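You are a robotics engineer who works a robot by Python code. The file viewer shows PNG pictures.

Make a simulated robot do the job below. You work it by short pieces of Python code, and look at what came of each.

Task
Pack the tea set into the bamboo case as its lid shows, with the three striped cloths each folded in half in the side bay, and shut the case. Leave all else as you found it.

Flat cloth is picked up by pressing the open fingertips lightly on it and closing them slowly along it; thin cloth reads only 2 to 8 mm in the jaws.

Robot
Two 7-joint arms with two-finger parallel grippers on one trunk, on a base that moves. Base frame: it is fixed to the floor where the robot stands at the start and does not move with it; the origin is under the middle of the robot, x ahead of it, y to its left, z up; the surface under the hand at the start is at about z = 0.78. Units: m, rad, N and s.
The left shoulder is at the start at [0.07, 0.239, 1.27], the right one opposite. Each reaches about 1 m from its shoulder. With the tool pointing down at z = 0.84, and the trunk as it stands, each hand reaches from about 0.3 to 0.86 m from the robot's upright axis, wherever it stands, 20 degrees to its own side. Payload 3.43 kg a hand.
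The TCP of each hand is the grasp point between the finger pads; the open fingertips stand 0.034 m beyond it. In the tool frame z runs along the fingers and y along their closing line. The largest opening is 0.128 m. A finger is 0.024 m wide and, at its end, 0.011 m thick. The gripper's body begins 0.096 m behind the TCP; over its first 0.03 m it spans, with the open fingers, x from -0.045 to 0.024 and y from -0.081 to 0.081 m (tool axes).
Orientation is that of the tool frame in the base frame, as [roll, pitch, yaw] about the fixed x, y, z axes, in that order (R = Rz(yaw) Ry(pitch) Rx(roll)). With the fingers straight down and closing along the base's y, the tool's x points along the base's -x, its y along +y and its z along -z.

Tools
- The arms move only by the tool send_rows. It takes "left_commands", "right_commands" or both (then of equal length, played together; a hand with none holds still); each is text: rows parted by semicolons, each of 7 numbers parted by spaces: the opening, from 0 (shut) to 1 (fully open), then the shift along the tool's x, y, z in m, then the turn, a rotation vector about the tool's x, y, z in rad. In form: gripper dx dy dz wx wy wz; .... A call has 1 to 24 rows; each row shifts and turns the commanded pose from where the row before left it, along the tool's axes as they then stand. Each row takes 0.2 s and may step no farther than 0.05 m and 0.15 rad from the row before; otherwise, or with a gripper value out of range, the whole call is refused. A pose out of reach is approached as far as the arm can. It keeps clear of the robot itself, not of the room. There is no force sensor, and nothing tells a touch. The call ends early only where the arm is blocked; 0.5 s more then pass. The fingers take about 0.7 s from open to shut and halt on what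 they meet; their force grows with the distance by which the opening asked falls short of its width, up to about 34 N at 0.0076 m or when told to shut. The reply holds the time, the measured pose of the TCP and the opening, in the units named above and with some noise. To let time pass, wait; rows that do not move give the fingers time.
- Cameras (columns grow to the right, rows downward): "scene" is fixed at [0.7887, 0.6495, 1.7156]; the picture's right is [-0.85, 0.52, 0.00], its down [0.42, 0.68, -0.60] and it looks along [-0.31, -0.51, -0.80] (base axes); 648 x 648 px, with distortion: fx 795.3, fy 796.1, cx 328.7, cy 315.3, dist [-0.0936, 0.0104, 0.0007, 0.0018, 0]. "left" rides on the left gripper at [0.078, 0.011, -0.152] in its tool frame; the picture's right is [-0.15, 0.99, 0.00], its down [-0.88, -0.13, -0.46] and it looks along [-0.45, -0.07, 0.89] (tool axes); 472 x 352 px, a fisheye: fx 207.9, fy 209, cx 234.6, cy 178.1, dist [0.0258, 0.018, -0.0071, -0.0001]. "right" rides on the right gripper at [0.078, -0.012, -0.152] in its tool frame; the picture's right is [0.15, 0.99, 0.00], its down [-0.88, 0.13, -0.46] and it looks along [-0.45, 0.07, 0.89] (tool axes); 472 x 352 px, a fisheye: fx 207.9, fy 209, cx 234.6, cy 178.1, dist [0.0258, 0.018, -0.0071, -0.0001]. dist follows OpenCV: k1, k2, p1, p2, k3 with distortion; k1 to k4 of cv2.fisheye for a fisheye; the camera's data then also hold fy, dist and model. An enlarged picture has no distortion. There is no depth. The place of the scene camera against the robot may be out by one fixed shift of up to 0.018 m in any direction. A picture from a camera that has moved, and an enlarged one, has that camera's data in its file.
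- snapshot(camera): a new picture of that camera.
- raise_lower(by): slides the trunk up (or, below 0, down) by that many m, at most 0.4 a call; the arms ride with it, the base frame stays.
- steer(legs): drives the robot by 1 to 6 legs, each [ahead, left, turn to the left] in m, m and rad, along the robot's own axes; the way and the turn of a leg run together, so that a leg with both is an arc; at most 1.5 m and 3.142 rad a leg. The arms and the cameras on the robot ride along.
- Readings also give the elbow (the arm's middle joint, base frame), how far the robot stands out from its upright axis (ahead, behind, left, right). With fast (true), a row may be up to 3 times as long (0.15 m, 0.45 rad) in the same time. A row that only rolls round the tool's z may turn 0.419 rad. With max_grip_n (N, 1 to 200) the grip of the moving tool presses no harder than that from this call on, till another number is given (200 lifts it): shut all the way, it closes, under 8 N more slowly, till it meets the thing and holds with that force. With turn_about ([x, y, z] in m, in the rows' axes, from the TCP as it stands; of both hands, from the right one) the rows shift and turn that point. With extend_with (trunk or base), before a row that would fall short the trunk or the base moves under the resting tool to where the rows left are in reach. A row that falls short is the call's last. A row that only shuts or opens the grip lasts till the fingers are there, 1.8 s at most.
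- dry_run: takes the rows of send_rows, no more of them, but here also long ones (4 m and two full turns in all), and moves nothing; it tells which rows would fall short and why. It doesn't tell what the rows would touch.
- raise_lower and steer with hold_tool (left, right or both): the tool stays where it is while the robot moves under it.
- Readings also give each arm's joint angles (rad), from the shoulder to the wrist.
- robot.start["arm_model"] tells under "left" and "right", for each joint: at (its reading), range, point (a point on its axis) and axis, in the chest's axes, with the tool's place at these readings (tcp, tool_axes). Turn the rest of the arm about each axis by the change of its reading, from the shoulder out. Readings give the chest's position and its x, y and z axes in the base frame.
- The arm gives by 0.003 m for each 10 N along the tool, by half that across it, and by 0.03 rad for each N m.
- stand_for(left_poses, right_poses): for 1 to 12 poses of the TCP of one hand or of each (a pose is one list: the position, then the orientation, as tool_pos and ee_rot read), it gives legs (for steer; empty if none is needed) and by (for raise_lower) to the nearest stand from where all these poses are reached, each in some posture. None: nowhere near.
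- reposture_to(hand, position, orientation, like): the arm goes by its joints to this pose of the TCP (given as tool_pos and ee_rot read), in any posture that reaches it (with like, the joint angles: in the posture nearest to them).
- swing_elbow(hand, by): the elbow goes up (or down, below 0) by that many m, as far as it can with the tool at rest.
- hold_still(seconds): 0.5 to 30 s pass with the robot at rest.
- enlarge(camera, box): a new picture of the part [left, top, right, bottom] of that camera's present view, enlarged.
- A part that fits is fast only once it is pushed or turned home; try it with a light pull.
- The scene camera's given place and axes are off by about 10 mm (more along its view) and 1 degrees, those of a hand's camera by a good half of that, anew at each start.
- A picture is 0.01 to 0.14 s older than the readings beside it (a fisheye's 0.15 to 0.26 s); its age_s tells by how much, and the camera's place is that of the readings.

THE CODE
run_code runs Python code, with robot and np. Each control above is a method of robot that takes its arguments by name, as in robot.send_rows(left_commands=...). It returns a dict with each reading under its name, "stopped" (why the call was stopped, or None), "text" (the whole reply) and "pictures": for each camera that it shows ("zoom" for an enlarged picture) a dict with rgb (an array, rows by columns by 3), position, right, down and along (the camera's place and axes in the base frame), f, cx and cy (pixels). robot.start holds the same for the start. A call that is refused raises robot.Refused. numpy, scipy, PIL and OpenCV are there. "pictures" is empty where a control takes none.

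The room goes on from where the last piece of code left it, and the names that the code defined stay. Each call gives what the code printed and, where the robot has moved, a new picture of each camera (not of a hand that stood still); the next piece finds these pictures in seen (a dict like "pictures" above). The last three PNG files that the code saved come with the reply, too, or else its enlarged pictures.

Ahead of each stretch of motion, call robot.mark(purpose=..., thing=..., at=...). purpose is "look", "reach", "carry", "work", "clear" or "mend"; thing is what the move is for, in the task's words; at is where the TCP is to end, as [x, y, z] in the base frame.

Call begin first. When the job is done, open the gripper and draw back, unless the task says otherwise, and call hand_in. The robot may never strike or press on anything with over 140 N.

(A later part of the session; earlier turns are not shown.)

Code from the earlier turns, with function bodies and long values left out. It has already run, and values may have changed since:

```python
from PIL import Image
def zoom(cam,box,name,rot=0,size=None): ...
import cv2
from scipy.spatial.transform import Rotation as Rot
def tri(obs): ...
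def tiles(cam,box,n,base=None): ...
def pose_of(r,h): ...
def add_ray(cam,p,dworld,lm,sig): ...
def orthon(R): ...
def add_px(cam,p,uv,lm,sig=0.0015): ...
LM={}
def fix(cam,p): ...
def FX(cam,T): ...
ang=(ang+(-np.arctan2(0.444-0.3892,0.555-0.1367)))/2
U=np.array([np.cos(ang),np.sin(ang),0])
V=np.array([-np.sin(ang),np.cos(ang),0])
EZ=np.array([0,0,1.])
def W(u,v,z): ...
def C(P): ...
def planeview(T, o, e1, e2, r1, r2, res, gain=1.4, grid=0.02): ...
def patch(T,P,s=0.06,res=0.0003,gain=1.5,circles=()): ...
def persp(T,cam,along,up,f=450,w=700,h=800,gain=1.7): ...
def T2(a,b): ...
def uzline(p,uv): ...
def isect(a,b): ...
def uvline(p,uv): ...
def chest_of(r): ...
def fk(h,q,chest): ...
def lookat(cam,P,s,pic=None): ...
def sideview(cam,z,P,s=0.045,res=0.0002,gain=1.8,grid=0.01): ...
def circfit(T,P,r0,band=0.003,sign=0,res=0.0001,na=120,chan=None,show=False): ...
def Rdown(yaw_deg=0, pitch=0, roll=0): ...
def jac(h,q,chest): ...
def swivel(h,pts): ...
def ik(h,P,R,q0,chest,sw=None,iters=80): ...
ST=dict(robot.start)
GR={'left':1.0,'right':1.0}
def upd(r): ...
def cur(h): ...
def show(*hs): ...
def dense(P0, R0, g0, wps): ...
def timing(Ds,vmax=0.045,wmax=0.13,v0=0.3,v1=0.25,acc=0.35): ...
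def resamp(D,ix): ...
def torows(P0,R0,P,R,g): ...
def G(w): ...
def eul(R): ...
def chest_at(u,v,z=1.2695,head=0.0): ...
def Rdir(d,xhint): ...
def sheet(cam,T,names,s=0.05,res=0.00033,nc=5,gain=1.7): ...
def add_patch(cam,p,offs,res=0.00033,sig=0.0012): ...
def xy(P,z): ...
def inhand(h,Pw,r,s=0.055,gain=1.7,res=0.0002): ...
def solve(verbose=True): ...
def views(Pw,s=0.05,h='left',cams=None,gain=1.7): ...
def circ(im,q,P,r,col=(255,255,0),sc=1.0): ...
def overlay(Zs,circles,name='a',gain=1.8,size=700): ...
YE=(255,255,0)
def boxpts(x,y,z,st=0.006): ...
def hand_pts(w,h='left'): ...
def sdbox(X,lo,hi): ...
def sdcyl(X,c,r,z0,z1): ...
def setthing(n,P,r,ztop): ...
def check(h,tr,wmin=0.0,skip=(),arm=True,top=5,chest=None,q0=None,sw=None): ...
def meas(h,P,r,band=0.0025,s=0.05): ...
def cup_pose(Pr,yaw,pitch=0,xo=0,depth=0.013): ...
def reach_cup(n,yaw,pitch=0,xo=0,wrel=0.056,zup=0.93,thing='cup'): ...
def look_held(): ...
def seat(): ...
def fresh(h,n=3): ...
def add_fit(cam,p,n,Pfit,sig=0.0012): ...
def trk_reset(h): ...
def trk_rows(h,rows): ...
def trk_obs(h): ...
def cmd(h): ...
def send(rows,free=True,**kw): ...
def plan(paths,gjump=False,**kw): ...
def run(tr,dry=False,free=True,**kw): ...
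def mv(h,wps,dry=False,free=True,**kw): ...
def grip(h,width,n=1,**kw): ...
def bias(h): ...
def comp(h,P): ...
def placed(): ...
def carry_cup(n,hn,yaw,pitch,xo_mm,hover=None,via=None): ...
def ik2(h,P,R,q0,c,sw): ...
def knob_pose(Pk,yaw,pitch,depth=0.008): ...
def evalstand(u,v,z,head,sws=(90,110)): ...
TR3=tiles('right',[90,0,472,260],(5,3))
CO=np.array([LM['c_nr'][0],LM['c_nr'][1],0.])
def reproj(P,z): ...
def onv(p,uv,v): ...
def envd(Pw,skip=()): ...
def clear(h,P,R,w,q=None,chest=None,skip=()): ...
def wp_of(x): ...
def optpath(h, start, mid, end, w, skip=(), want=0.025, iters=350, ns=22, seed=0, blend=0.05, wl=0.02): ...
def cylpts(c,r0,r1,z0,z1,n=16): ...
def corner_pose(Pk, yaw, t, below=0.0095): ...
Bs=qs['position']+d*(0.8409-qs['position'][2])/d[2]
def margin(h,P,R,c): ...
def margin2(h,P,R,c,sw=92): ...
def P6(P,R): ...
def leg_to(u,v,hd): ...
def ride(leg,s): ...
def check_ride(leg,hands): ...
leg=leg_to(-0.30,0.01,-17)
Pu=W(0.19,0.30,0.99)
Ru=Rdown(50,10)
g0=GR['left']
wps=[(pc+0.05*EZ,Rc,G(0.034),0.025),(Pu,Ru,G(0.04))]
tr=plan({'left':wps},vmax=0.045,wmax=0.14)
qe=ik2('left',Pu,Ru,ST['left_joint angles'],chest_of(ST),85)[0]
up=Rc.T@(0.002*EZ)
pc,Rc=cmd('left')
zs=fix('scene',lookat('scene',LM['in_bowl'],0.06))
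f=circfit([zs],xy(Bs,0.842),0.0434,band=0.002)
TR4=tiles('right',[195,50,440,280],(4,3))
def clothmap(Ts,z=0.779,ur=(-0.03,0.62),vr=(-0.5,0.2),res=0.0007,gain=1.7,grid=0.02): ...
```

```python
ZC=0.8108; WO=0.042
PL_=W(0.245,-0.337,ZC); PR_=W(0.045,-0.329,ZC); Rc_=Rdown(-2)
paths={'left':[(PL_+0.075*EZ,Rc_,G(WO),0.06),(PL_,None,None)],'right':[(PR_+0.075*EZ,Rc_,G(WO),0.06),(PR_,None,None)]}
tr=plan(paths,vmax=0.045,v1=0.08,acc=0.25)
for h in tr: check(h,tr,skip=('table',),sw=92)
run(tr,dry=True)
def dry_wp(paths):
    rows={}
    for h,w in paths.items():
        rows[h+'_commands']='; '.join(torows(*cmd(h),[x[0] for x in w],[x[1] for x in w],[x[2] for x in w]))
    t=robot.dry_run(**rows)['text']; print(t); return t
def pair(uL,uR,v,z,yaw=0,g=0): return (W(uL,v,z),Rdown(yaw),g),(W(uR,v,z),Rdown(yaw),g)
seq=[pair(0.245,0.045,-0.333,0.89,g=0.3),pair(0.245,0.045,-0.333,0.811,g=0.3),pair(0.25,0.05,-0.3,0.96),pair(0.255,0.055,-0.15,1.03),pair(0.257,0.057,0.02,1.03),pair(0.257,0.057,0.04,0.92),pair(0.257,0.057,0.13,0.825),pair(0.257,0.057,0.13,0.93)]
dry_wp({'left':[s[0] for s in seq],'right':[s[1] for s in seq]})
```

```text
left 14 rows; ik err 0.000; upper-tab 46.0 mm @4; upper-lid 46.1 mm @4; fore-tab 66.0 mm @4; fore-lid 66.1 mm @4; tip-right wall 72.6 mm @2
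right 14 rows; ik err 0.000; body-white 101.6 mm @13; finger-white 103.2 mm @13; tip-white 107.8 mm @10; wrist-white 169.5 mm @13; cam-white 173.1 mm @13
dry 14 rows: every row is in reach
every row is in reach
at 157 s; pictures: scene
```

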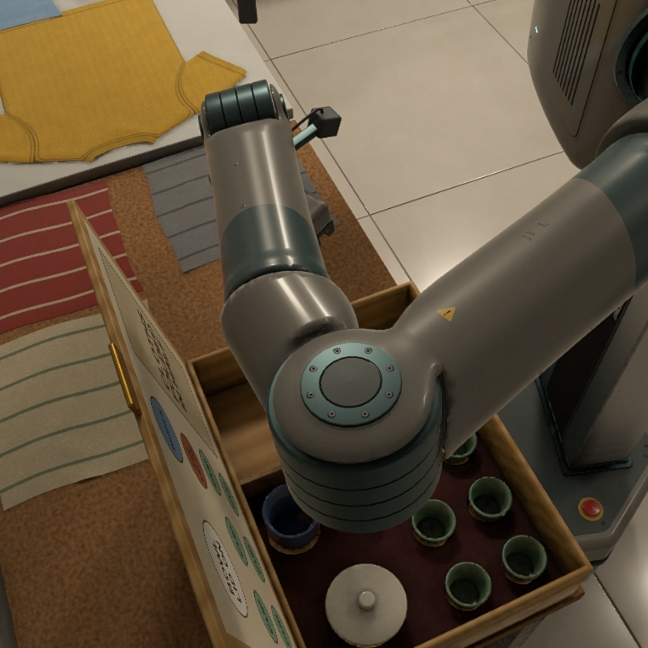

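```python
robot.mark(purpose='reach',thing='grey striped cloth',at=PL_.tolist())
paths={'left':[(PL_+0.075*EZ,Rc_,G(WO),0.06),(PL_+0.006*EZ,None,None)],'right':[(PR_+0.075*EZ,Rc_,G(WO),0.06),(PR_+0.006*EZ,None,None)]}
r=run(plan(paths,vmax=0.045,v1=0.15)); show()
if not r['stopped']:
    r=run(plan({'left':[(PL_+bias('left'),Rc_,None)],'right':[(PR_+bias('right'),Rc_,None)]},vmax=0.005),free=False); show()
    print('press mm',bias('left')*1000,bias('right')*1000)
def handshots(name='a',s=0.06,gain=1.9):
    ims=[]
    for h in ('left','right'):
        p,R=cur(h); z=lookat(h,p+R[:,2]*0.034,s); ims.append(cv2.resize(np.clip(z['rgb']*float(gain),0,255).astype(np.uint8),(650,650),interpolation=cv2.INTER_CUBIC))
    Image.fromarray(np.hstack(ims)).save(name+'.png')
handshots()
```

```text
left uvz [ 0.2449 -0.3375  0.8166] yaw -1.9 p -0.2 r -0.0 open 0.0411 q [1.318, -0.218, -1.808, 0.927, -1.672, 1.276, -1.688] elbow [ 0.18 -0.02  1.16] sw 86
right uvz [ 0.0453 -0.3297  0.8163] yaw -2.3 p 0.0 r 0.0 open 0.0421 q [1.182, 0.846, -1.761, 2.203, -2.079, 1.354, -1.958] elbow [-0.12 -0.61  1.14] sw 85
t 160.0 chest [0.0968, 0.1807, 1.2658] base [0.0925, 0.1869, -0.428]
left uvz [ 0.2448 -0.3375  0.8158] yaw -1.9 p -0.4 r 0.1 open 0.0411 q [1.314, -0.22, -1.81, 0.922, -1.676, 1.272, -1.691] elbow [ 0.18 -0.02  1.16] sw 86
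right uvz [ 0.0452 -0.3295  0.8154] yaw -2.0 p -0.1 r 0.1 open 0.0421 q [1.178, 0.845, -1.761, 2.197, -2.082, 1.351, -1.965] elbow [-0.12 -0.61  1.14] sw 85
t 161.0 chest [0.0955, 0.1816, 1.2661] base [0.0925, 0.1869, -0.428]
press mm [ 0.50608254  0.68560431 -4.84714757] [-0.1125667   0.72453528 -4.39329606]
at 161 s; pictures: scene, right, left, a.png
```

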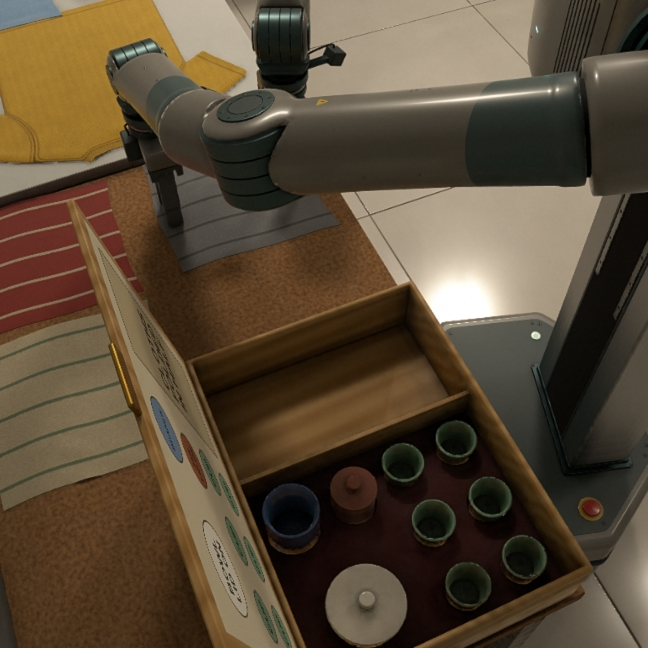

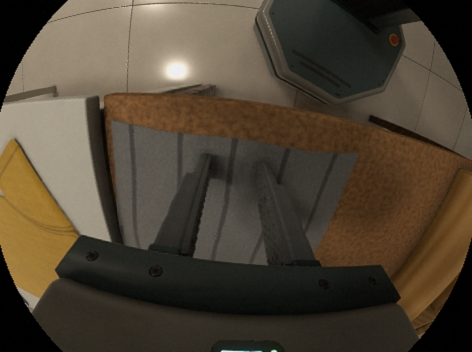

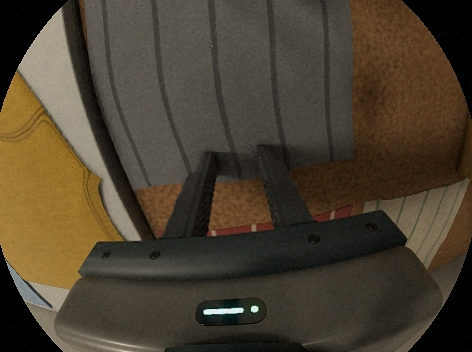

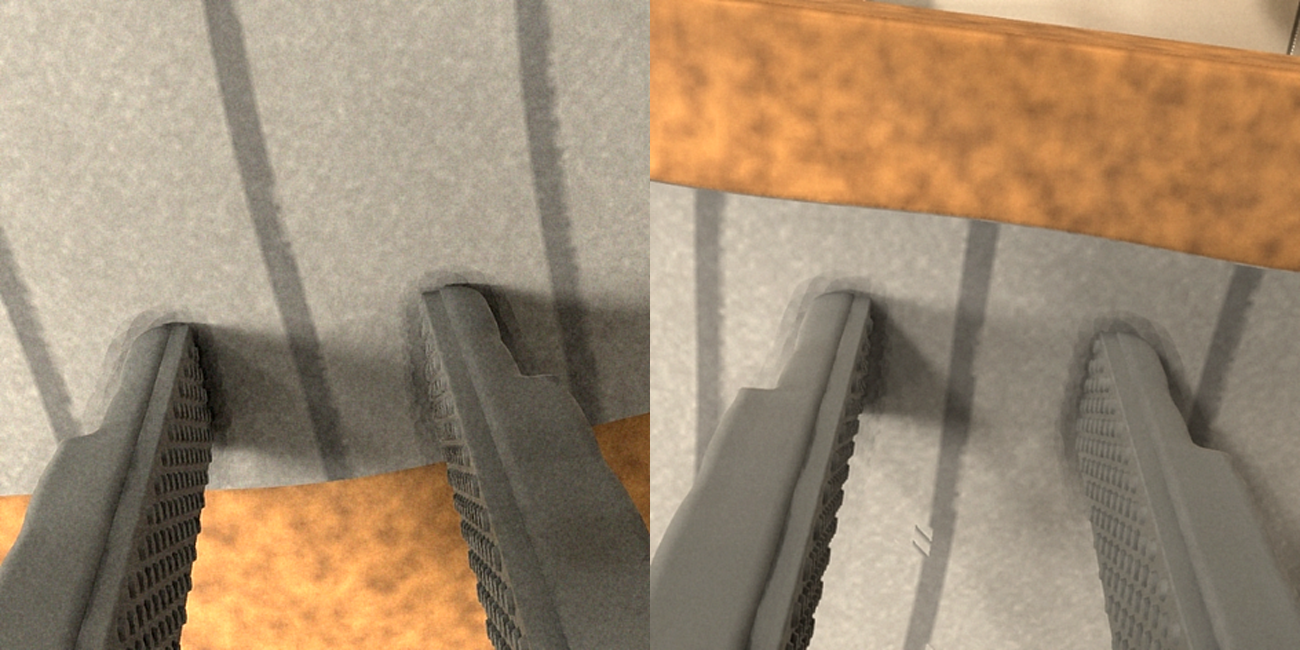

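```python
robot.mark(purpose='work',thing='grey striped cloth',at=(PL_+0.004*EZ).tolist())
def closing_rows(w0,dz=0.0,n=8):
    rows=['%.4f 0 0 %.5f 0 0 0'%(G(w0),-dz)] if dz else []
    return rows+['%.4f 0 0 0 0 0 0'%G(w) for w in np.linspace(w0,0,n+1)[1:]]
r=send({'left':closing_rows(WO,0.003),'right':closing_rows(WO,0.0026)},free=False,max_grip_n=200); show(); print('press mm',bias('left')*1000,bias('right')*1000)
handshots()
```

```text
left uvz [ 0.2449 -0.3373  0.8159] yaw -2.1 p -0.3 r 0.0 open 0.0023 q [1.316, -0.22, -1.81, 0.922, -1.674, 1.274, -1.695] elbow [ 0.18 -0.02  1.16] sw 86
right uvz [ 0.0452 -0.3289  0.8155] yaw -2.0 p 0.1 r 0.0 open 0.0021 q [1.18, 0.845, -1.761, 2.197, -2.079, 1.351, -1.967] elbow [-0.12 -0.61  1.14] sw 84
t 164.8 chest [0.0961, 0.1815, 1.2658] base [0.0925, 0.1869, -0.426]
press mm [ 0.40606623  0.58562912 -1.94714757] [-0.21257025  0.12452728 -1.89329606]
at 165 s; pictures: scene, right, left, a.png
```

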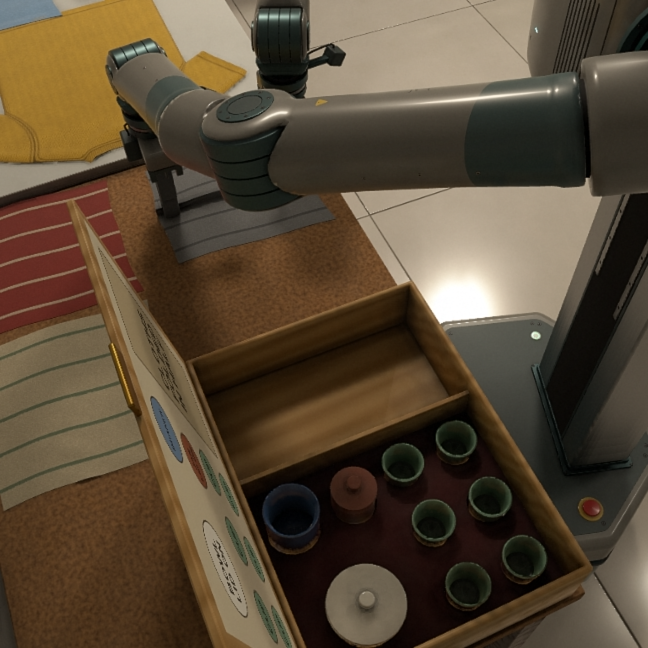

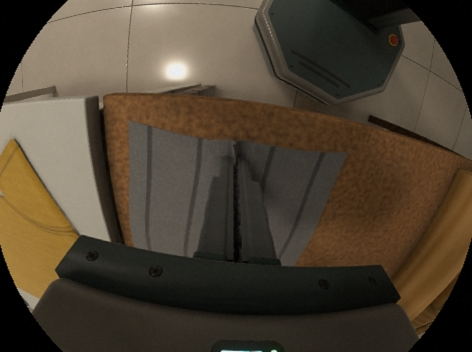

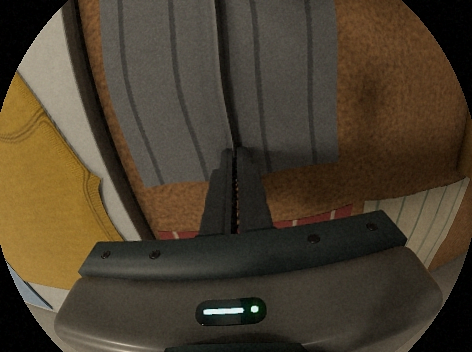

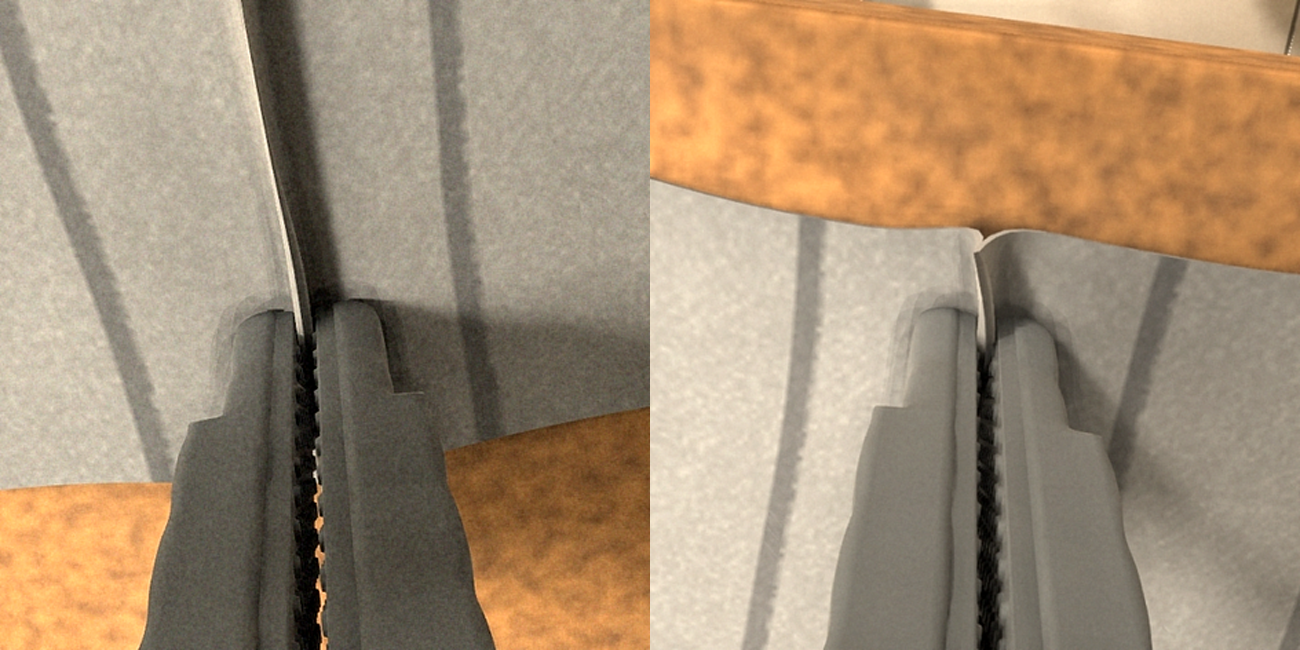

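```python
def pairpose(uc,vc,z,yaw,half):
    d=Rot.from_rotvec(EZ*np.radians(yaw)).apply(U)*half; c=W(uc,vc,z)
    return c+d,c-d,Rdown(yaw)
def pairpaths(seq,half,dyaw=(0,0)):
    L=[];Rr=[]
    for s in seq:
        a,b,R=pairpose(*s[:4],half); g=s[5] if len(s)>5 else 0
        L.append((a,Rdown(s[3]+dyaw[0]),g,s[4])); Rr.append((b,Rdown(s[3]+dyaw[1]),g,s[4]))
    return {'left':L,'right':Rr}
half=np.linalg.norm((cmd('left')[0]-cmd('right')[0])[:2])/2; print(half)
seq=[(0.146,-0.325,0.95,-2,0.05),(0.155,-0.16,1.03,0,0.08),(0.157,0.025,1.03,0,0)]
tr=plan(pairpaths(seq,half),vmax=0.032,v0=0.2)
for h in tr: check(h,tr,skip=('table',),sw=88)
if 'every' in run(tr,dry=True):
    robot.mark(purpose='carry',thing='grey striped cloth',at=W(0.257,0.13,0.825).tolist())
    run(tr); show(); handshots(s=0.12)
    zoom('scene',[150,150,450,450],'b')
```

```text
0.10018131964460354
left 19 rows; ik err 0.000; body-lid 56.8 mm @18; upper-tab 63.5 mm @10; wrist-lid 64.5 mm @18; tip-lid 68.6 mm @18; upper-lid 73.0 mm @9
right 19 rows; ik err 0.000; body-white 111.3 mm @0; finger-white 126.2 mm @0; tip-right wall 127.0 mm @16; tip-white 130.3 mm @0; tip-near wall 132.2 mm @16
dry 19 rows: every row is in reach
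left uvz [0.2573 0.0254 1.0301] yaw -0.1 p 0.2 r 0.2 open 0.0023 q [1.662, 0.717, -1.686, 2.059, -1.538, 1.487, -1.511] elbow [0.24 0.36 1.3 ] sw 85
right uvz [0.0558 0.0248 1.0296] yaw -0.1 p -0.1 r -0.0 open 0.0021 q [1.536, -0.07, -1.545, 2.11, -1.592, 1.614, -1.257] elbow [ 0.12 -0.31  1.25] sw 93
t 170.1 chest [0.0985, 0.1845, 1.2674] base [0.0925, 0.1869, -0.428]
at 170 s; pictures: scene, right, left, a.png, b.png
```

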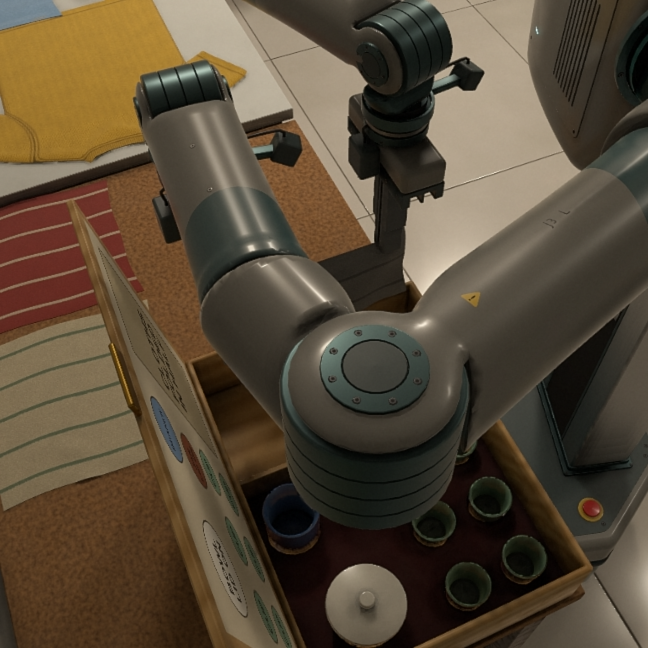

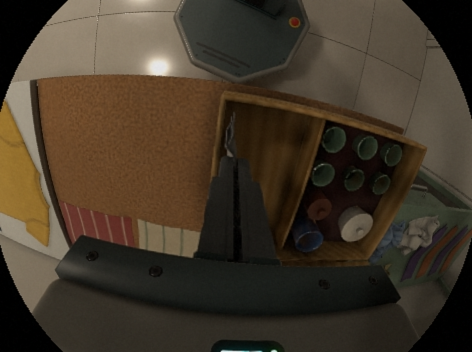

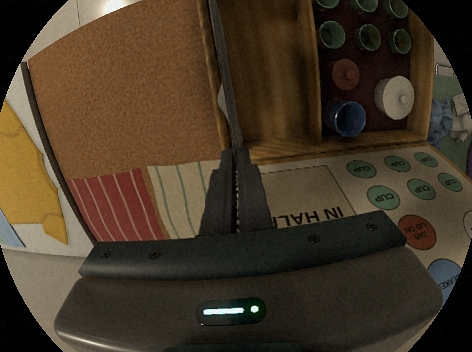

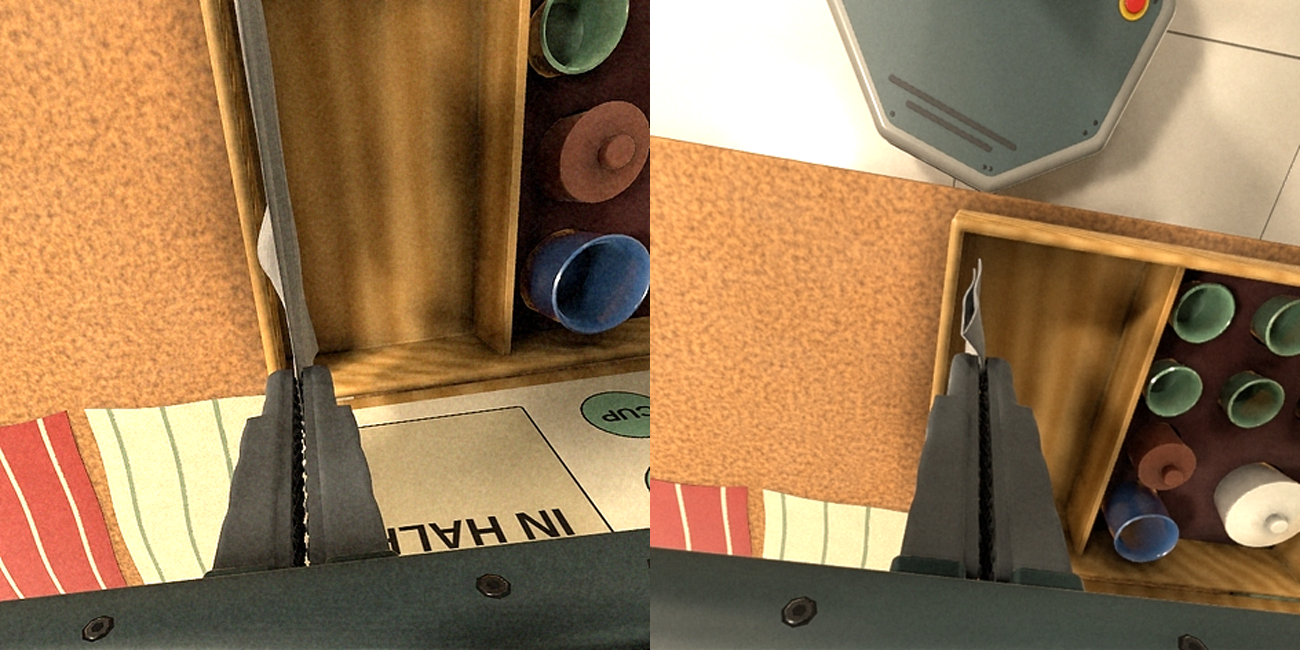

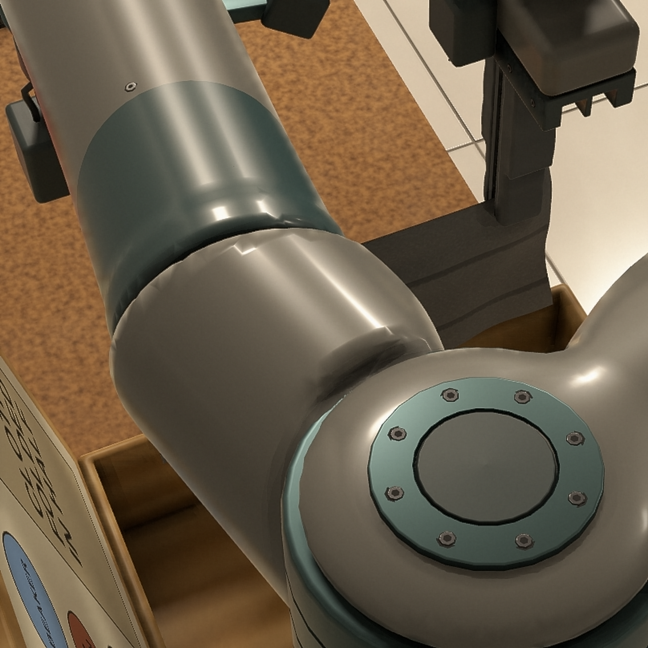

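```python
Tq=FX('scene',tiles('scene',[290,210,430,340],(1,1)))
Image.fromarray(planeview(Tq,xy(CO+0.025*V,0),EZ,U,(0.84,1.06),(0.0,0.2),0.0003,gain=2.5,grid=0.01)).save('a.png')
```

```text
at 170 s; pictures: a.png
```

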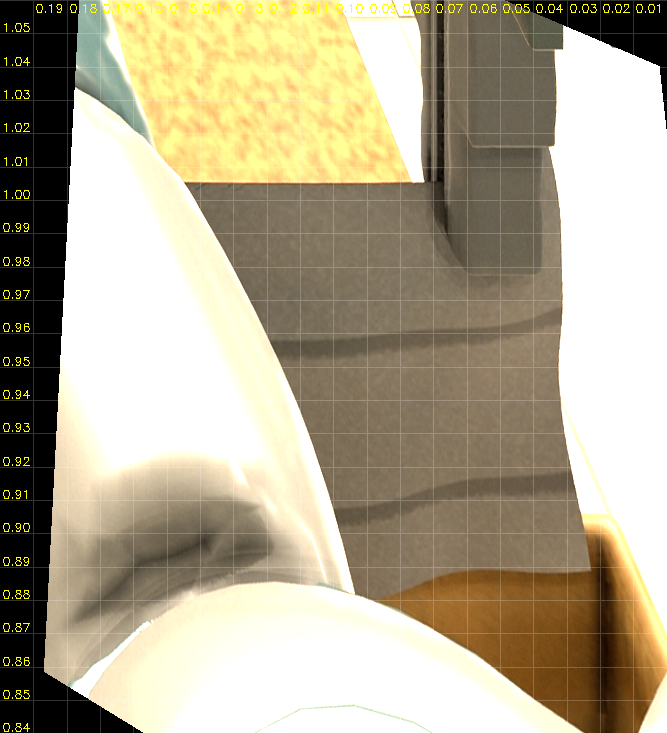

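```python
def lay(half,zf,uc=0.158,v0=0.021,v1=0.136,dyaw=(0,0)):
    z=zf+0.034
    seq=[(uc,v0,z+0.128,0,0.015),(uc,v0+0.046,z+0.076,0,0.03),(uc,v1-0.025,z+0.034,0,0.02),(uc,v1,z+0.007,0,0)]
    return plan(pairpaths(seq,half,dyaw),vmax=0.018,v0=0.4)
tr=lay(half,0.786)
for h in tr: check(h,tr,sw=88)
if 'every' in run(tr,dry=True):
    run(tr); show(); handshots(s=0.12)
```

```text
left 17 rows; ik err 0.000; finger-divider 12.0 mm @16; tip-table 16.0 mm @16; tip-divider 18.0 mm @16; body-lid 19.9 mm @16; tip-foam 23.0 mm @16
right 17 rows; ik err 0.000; finger-divider 12.0 mm @16; tip-table 16.0 mm @16; tip-divider 18.0 mm @16; tip-foam 23.0 mm @16; tip-right wall 32.3 mm @7
dry 17 rows: every row is in reach
left uvz [0.2584 0.1358 0.8284] yaw -0.1 p 0.2 r 0.2 open 0.0023 q [1.36, 0.913, -1.88, 2.016, -1.913, 1.204, -1.662] elbow [0.2  0.44 1.2 ] sw 77
right uvz [0.0569 0.1355 0.828 ] yaw -0.0 p 0.0 r 0.1 open 0.0023 q [1.222, -0.311, -1.873, 1.714, -1.934, 1.44, -1.337] elbow [ 0.1  -0.2   1.12] sw 95
t 174.2 chest [0.0981, 0.1858, 1.2668] base [0.0925, 0.1869, -0.428]
at 174 s; pictures: scene, right, left, a.png
```

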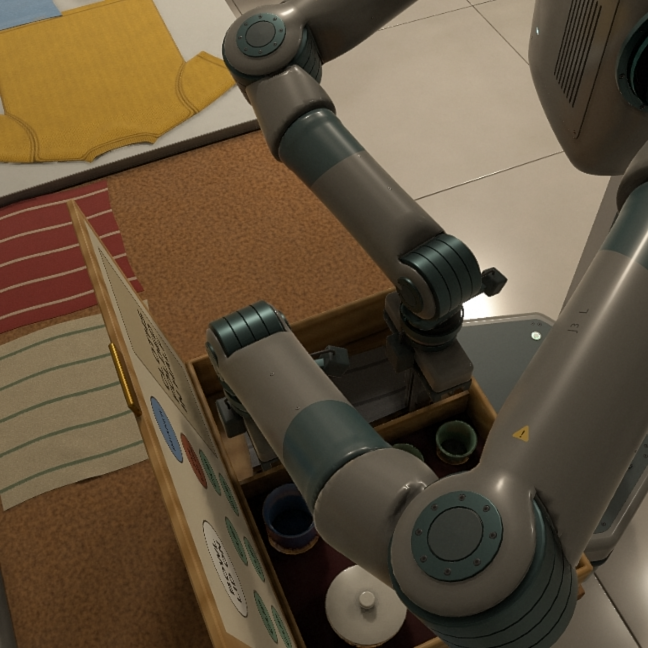

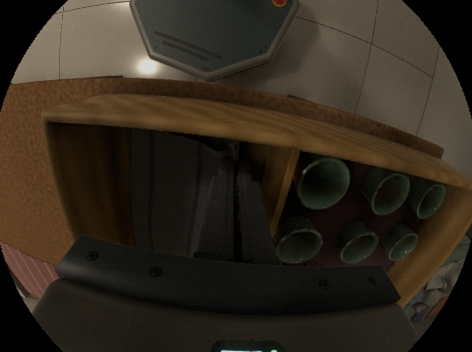

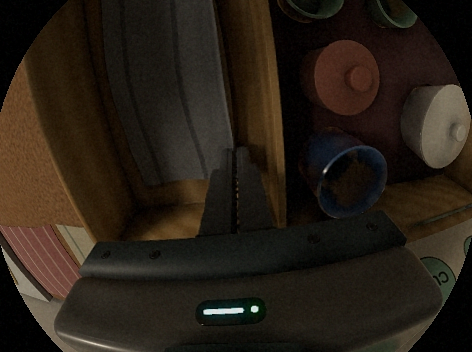

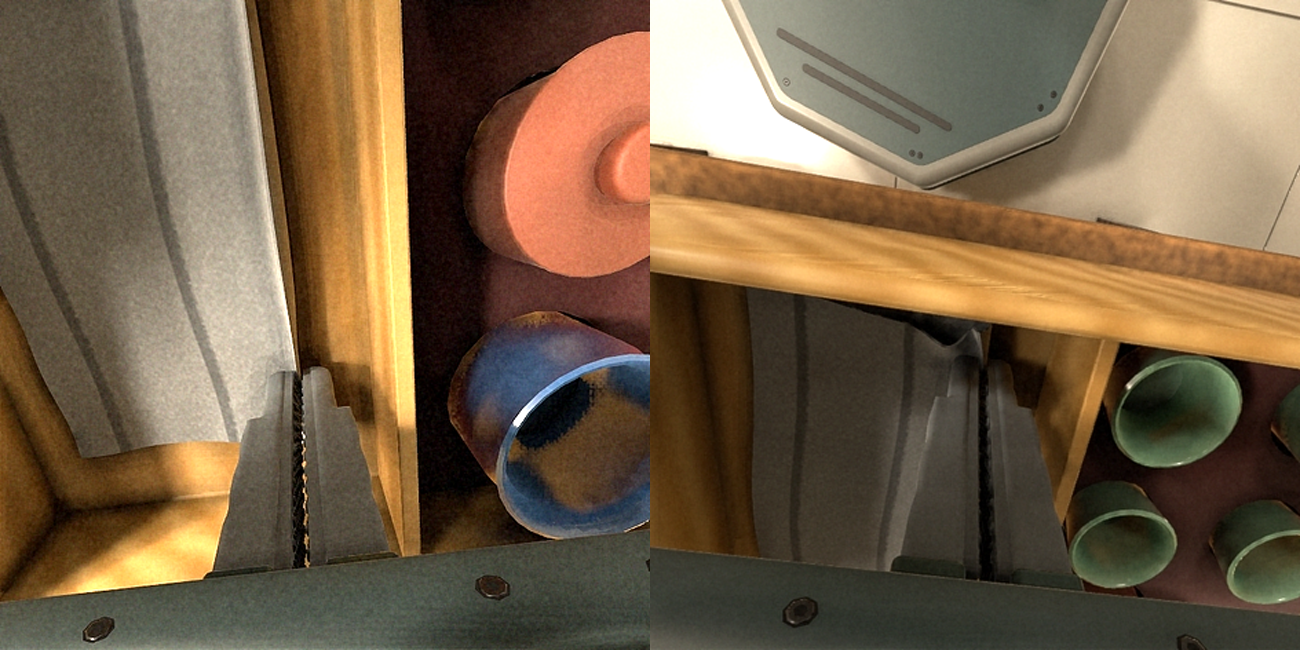

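```python
def release_cloth():
    send({h:['%.4f 0 0 0 0 0 0'%G(0.013)] for h in ('left','right')},free=False)
ZC=0.8143
PRr=W(0.357,-0.3295,ZC)
g0=dict(GR); GR['left']=GR['right']=G(0.013)
pl,Rl_=cmd('left'); pr,Rr_=cmd('right')
paths={'left':[(xy(pl-0.004*V,0.925),Rl_,G(0.02),0.02),(W(0.245,0.03,0.97),Rdown(-5),G(WO),0.03),(W(0.24,-0.03,0.97),Rdown(-8),G(WO))],
       'right':[(xy(pr-0.004*V,0.925),Rr_,G(0.02),0.02),(PRr+0.095*EZ,Rdown(0),G(WO),0.07),(PRr,None,None)]}
tr=plan(paths,vmax=0.047,v1=0.06,acc=0.3); GR.update(g0)
for h in tr: check(h,tr,skip=('table',),sw=88)
run(tr,dry=True)
```

```text
left 19 rows; ik err 0.000; finger-divider 5.6 mm @0; tip-divider 11.6 mm @0; tip-foam 17.0 mm @0; body-lid 22.2 mm @0; wrist-lid 29.9 mm @0
right 19 rows; ik err 0.000; finger-divider 5.6 mm @0; tip-divider 11.6 mm @0; tip-foam 17.0 mm @0; tip-right wall 17.1 mm @6; tip-in_hF 34.0 mm @0
dry 19 rows: every row is in reach
at 174 s; pictures: scene
```

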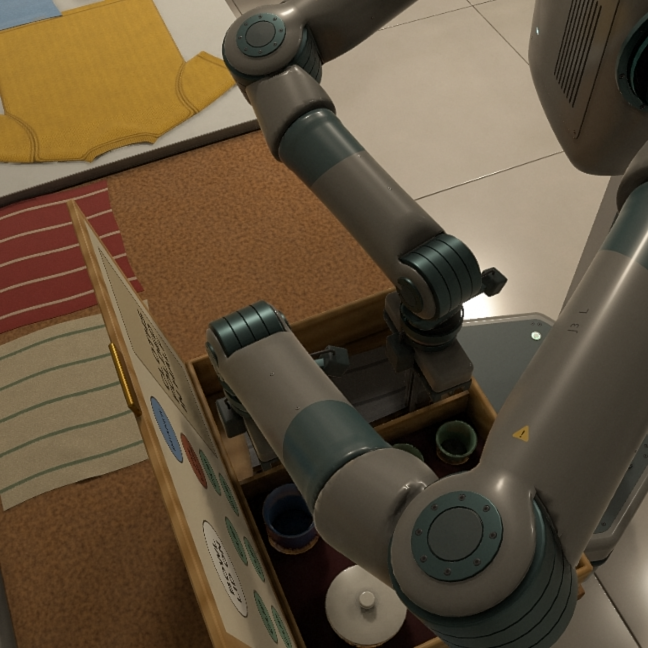

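```python
robot.mark(purpose='clear',thing='grey striped cloth',at=xy(pl,0.925).tolist()); release_cloth()
robot.mark(purpose='reach',thing='red striped cloth',at=PRr.tolist())
r=run(tr,free=False); show(); print('press',bias('right')*1000)
def bayview(cams=('left','scene'),z=0.79,name='b',gain=2.2):
    ims=[]
    for cam in cams:
        T=[fix(cam,lookat(cam,W(u,0.086,z),0.11)) for u in (0.08,0.235)]
        ims.append(planeview(T,xy(CO,z),U,V,(-0.01,0.325),(-0.01,0.19),0.0004,gain=gain,grid=0.02))
    Image.fromarray(np.hstack(ims)).save(name+'.png')
bayview(); handshots()
```

```text
left uvz [ 0.2391 -0.0303  0.9713] yaw -7.9 p -0.2 r -0.1 open 0.0416 q [1.585, 0.574, -1.745, 2.019, -1.642, 1.415, -1.534] elbow [0.26 0.3  1.26] sw 83
right uvz [ 0.3569 -0.3298  0.8158] yaw 0.2 p -0.1 r 0.1 open 0.0424 q [1.314, 0.309, -1.691, 1.073, -1.703, 1.279, -2.642] elbow [ 0.05 -0.45  1.16] sw 86
t 183.7 chest [0.0984, 0.1828, 1.2649] base [0.0925, 0.1869, -0.428]
press [ 0.12482146  0.25817407 -1.4980173 ]
at 184 s; pictures: scene, right, left, b.png, a.png
```

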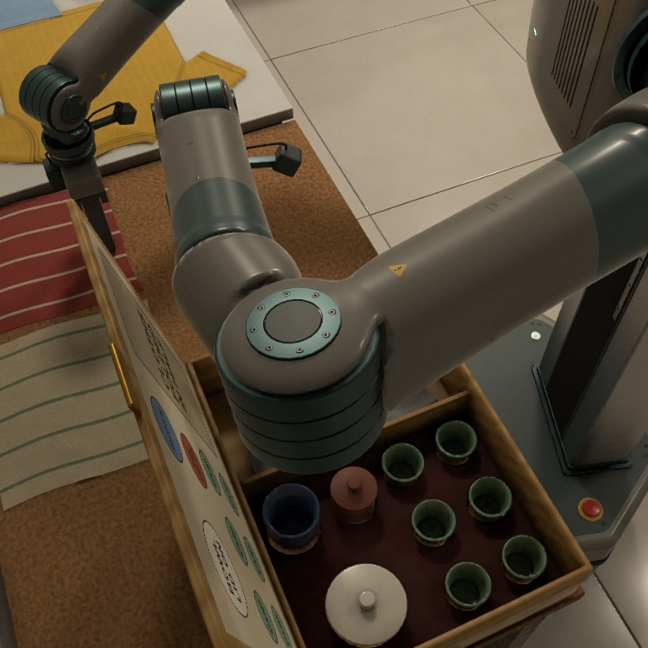

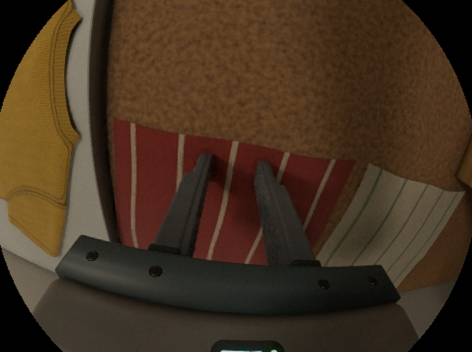

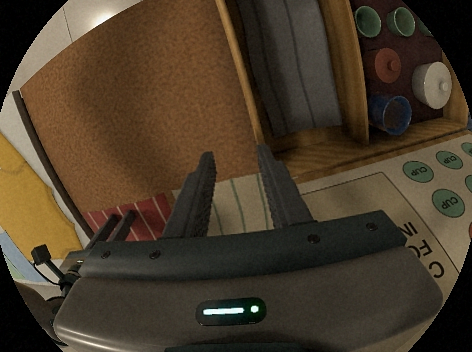

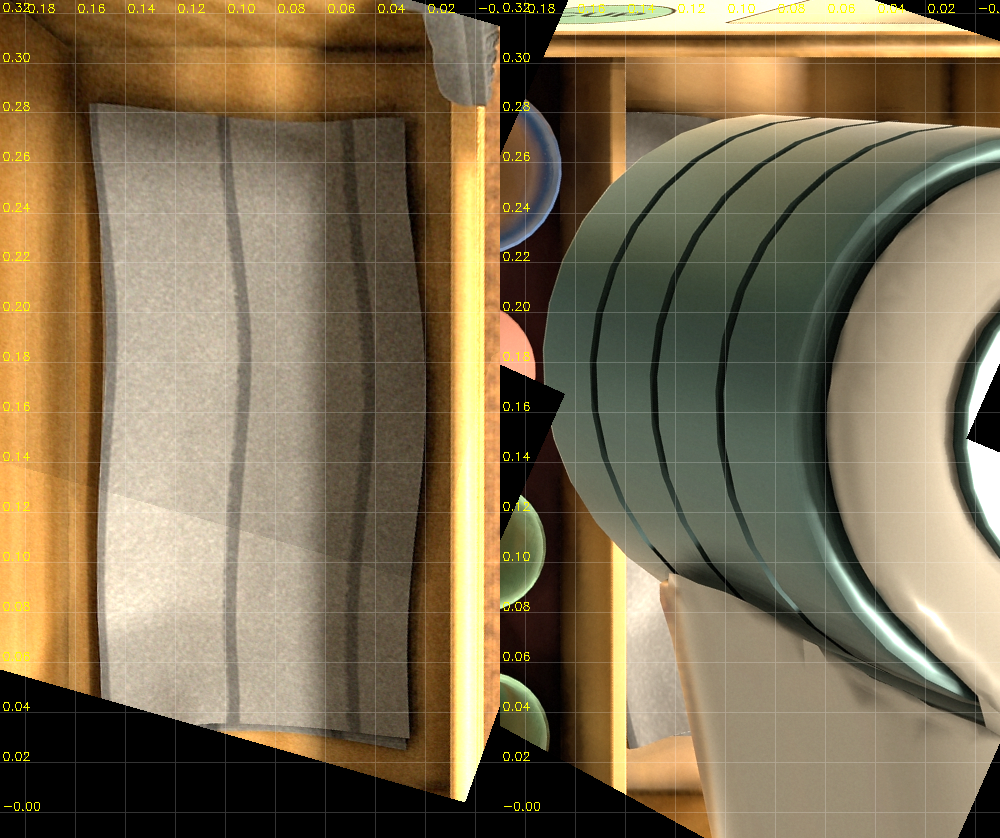

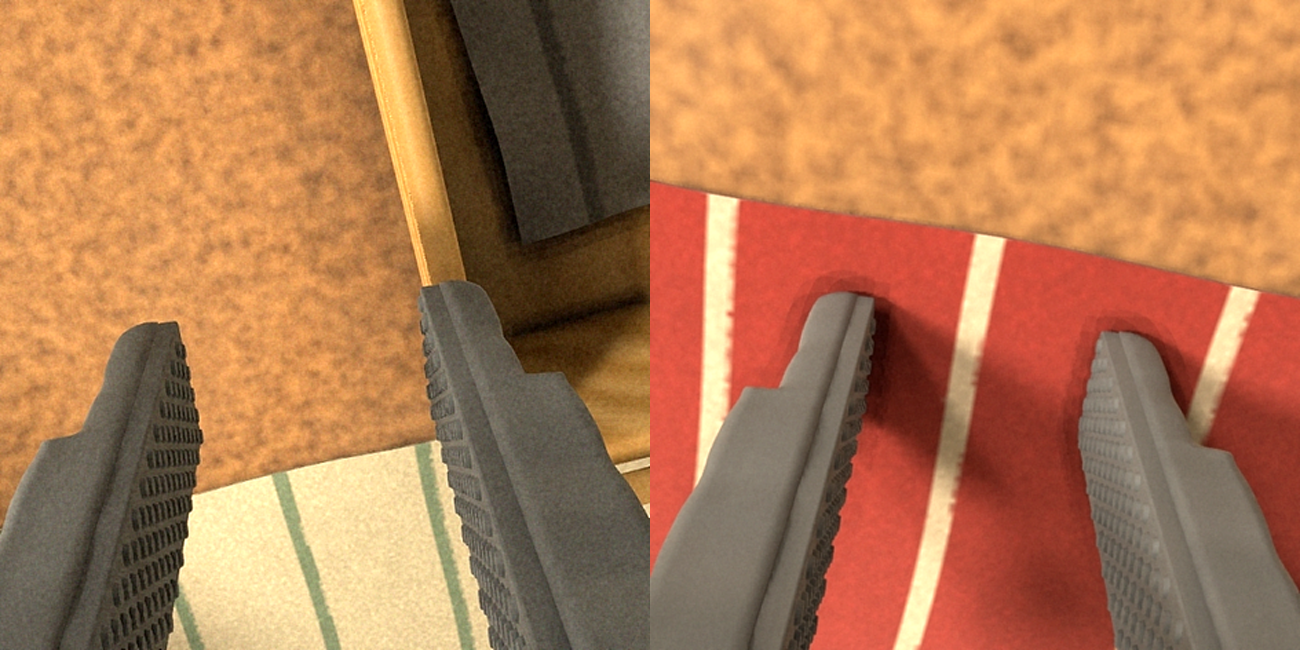

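```python
robot.mark(purpose='work',thing='red striped cloth',at=PRr.tolist())
send({'right':closing_rows(WO,0,7)},free=False); print(ST['right_opening'],bias('right')*1000)
paths={'right':[(W(0.345,-0.328,0.824),Rdown(-2),0,0.01),(W(0.17,-0.29,0.824),Rdown(-11),0,0.06),(W(0.05,-0.266,0.822),Rdown(-11),0)],
       'left':[(W(0.24,-0.032,0.97),Rdown(-8),G(WO),0.01),(W(0.243,-0.08,0.96),Rdown(-9),G(WO),0.03),(W(0.245,-0.22,0.93),Rdown(-10),G(WO))]}
tr=plan(paths,vmax=0.03,v0=0.2)
for h in tr: check(h,tr,skip=('table',),sw=86)
if ST['right_opening']>0.0012 and 'every' in run(tr,dry=True):
    robot.mark(purpose='carry',thing='red striped cloth',at=W(0.05,-0.266,0.822).tolist())
    run(tr); show()
    TLc=tiles('left',[20,0,330,240],(3,2))
    Image.fromarray(clothmap(FX('left',TLc),ur=(-0.03,0.4),vr=(-0.48,-0.08),res=0.0005)).save('a.png')
```

```text
0.0021 [ 0.22482146  0.45817407 -1.3980173 ]
right 14 rows; ik err 0.000; body-white 109.0 mm @0; finger-white 125.6 mm @0; tip-white 130.1 mm @0; wrist-white 176.3 mm @0; cam-white 179.6 mm @0
left 14 rows; ik err 0.000; upper-tab 47.3 mm @8; upper-lid 51.8 mm @9; body-lid 61.5 mm @0; tip-right wall 65.4 mm @3; fore-tab 67.3 mm @8
dry 14 rows: every row is in reach
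left uvz [ 0.2443 -0.2206  0.9307] yaw -9.9 p 0.0 r -0.1 open 0.0416 q [1.492, 0.129, -1.724, 1.529, -1.648, 1.403, -1.606] elbow [0.25 0.11 1.23] sw 85
right uvz [ 0.0494 -0.2664  0.822 ] yaw -10.9 p 0.0 r -0.0 open 0.0023 q [1.22, 0.691, -1.815, 2.225, -2.082, 1.384, -1.63] elbow [-0.06 -0.57  1.14] sw 86
t 189.4 chest [0.0974, 0.1816, 1.2666] base [0.0925, 0.1869, -0.428]
at 189 s; pictures: scene, right, left, a.png
```

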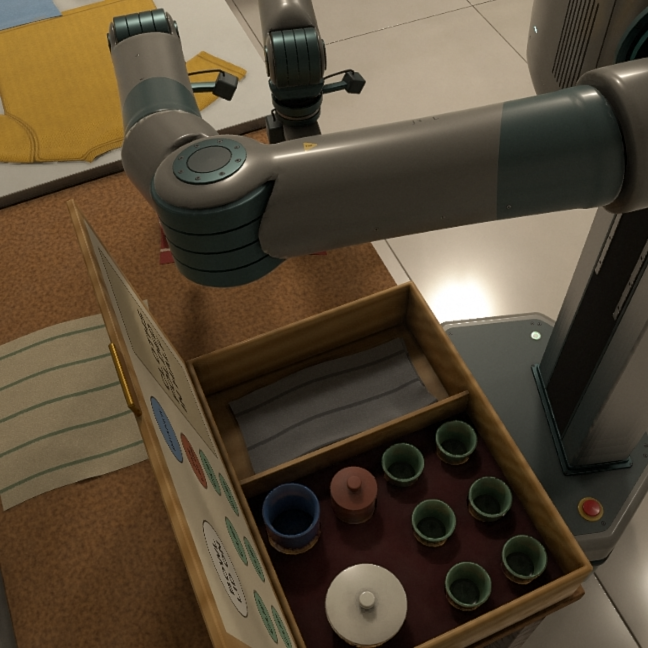

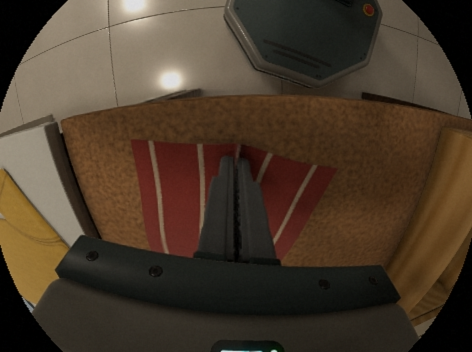

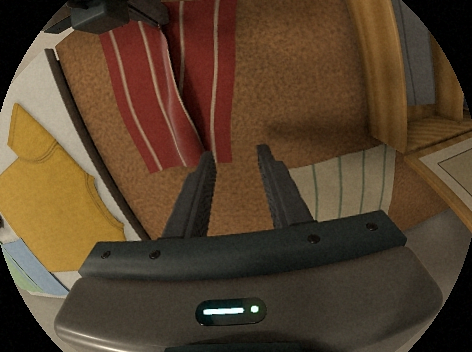

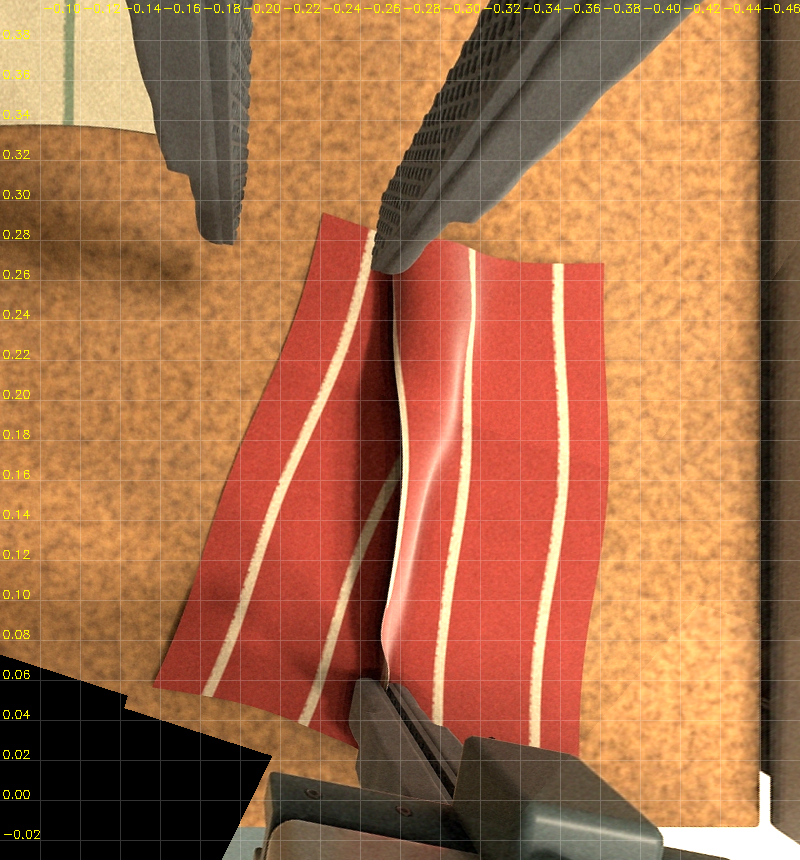

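```python
z1=lookat('left',W(0.25,-0.29,0.79),0.075); Image.fromarray(np.clip(z1['rgb']*1.9,0,255).astype(np.uint8)).resize((900,900),Image.LANCZOS).save('a.png')
z2=lookat('left',W(0.15,-0.28,0.79),0.15); Image.fromarray(np.clip(z2['rgb']*1.9,0,255).astype(np.uint8)).resize((900,900),Image.LANCZOS).save('b.png')
z3=zoom('scene',[130,190,230,290],'c')
print(C(fix('left',z1)['position']))
```

```text
[ 0.17069735 -0.19933915  1.08442282]
at 189 s; pictures: a.png, b.png, c.png
```

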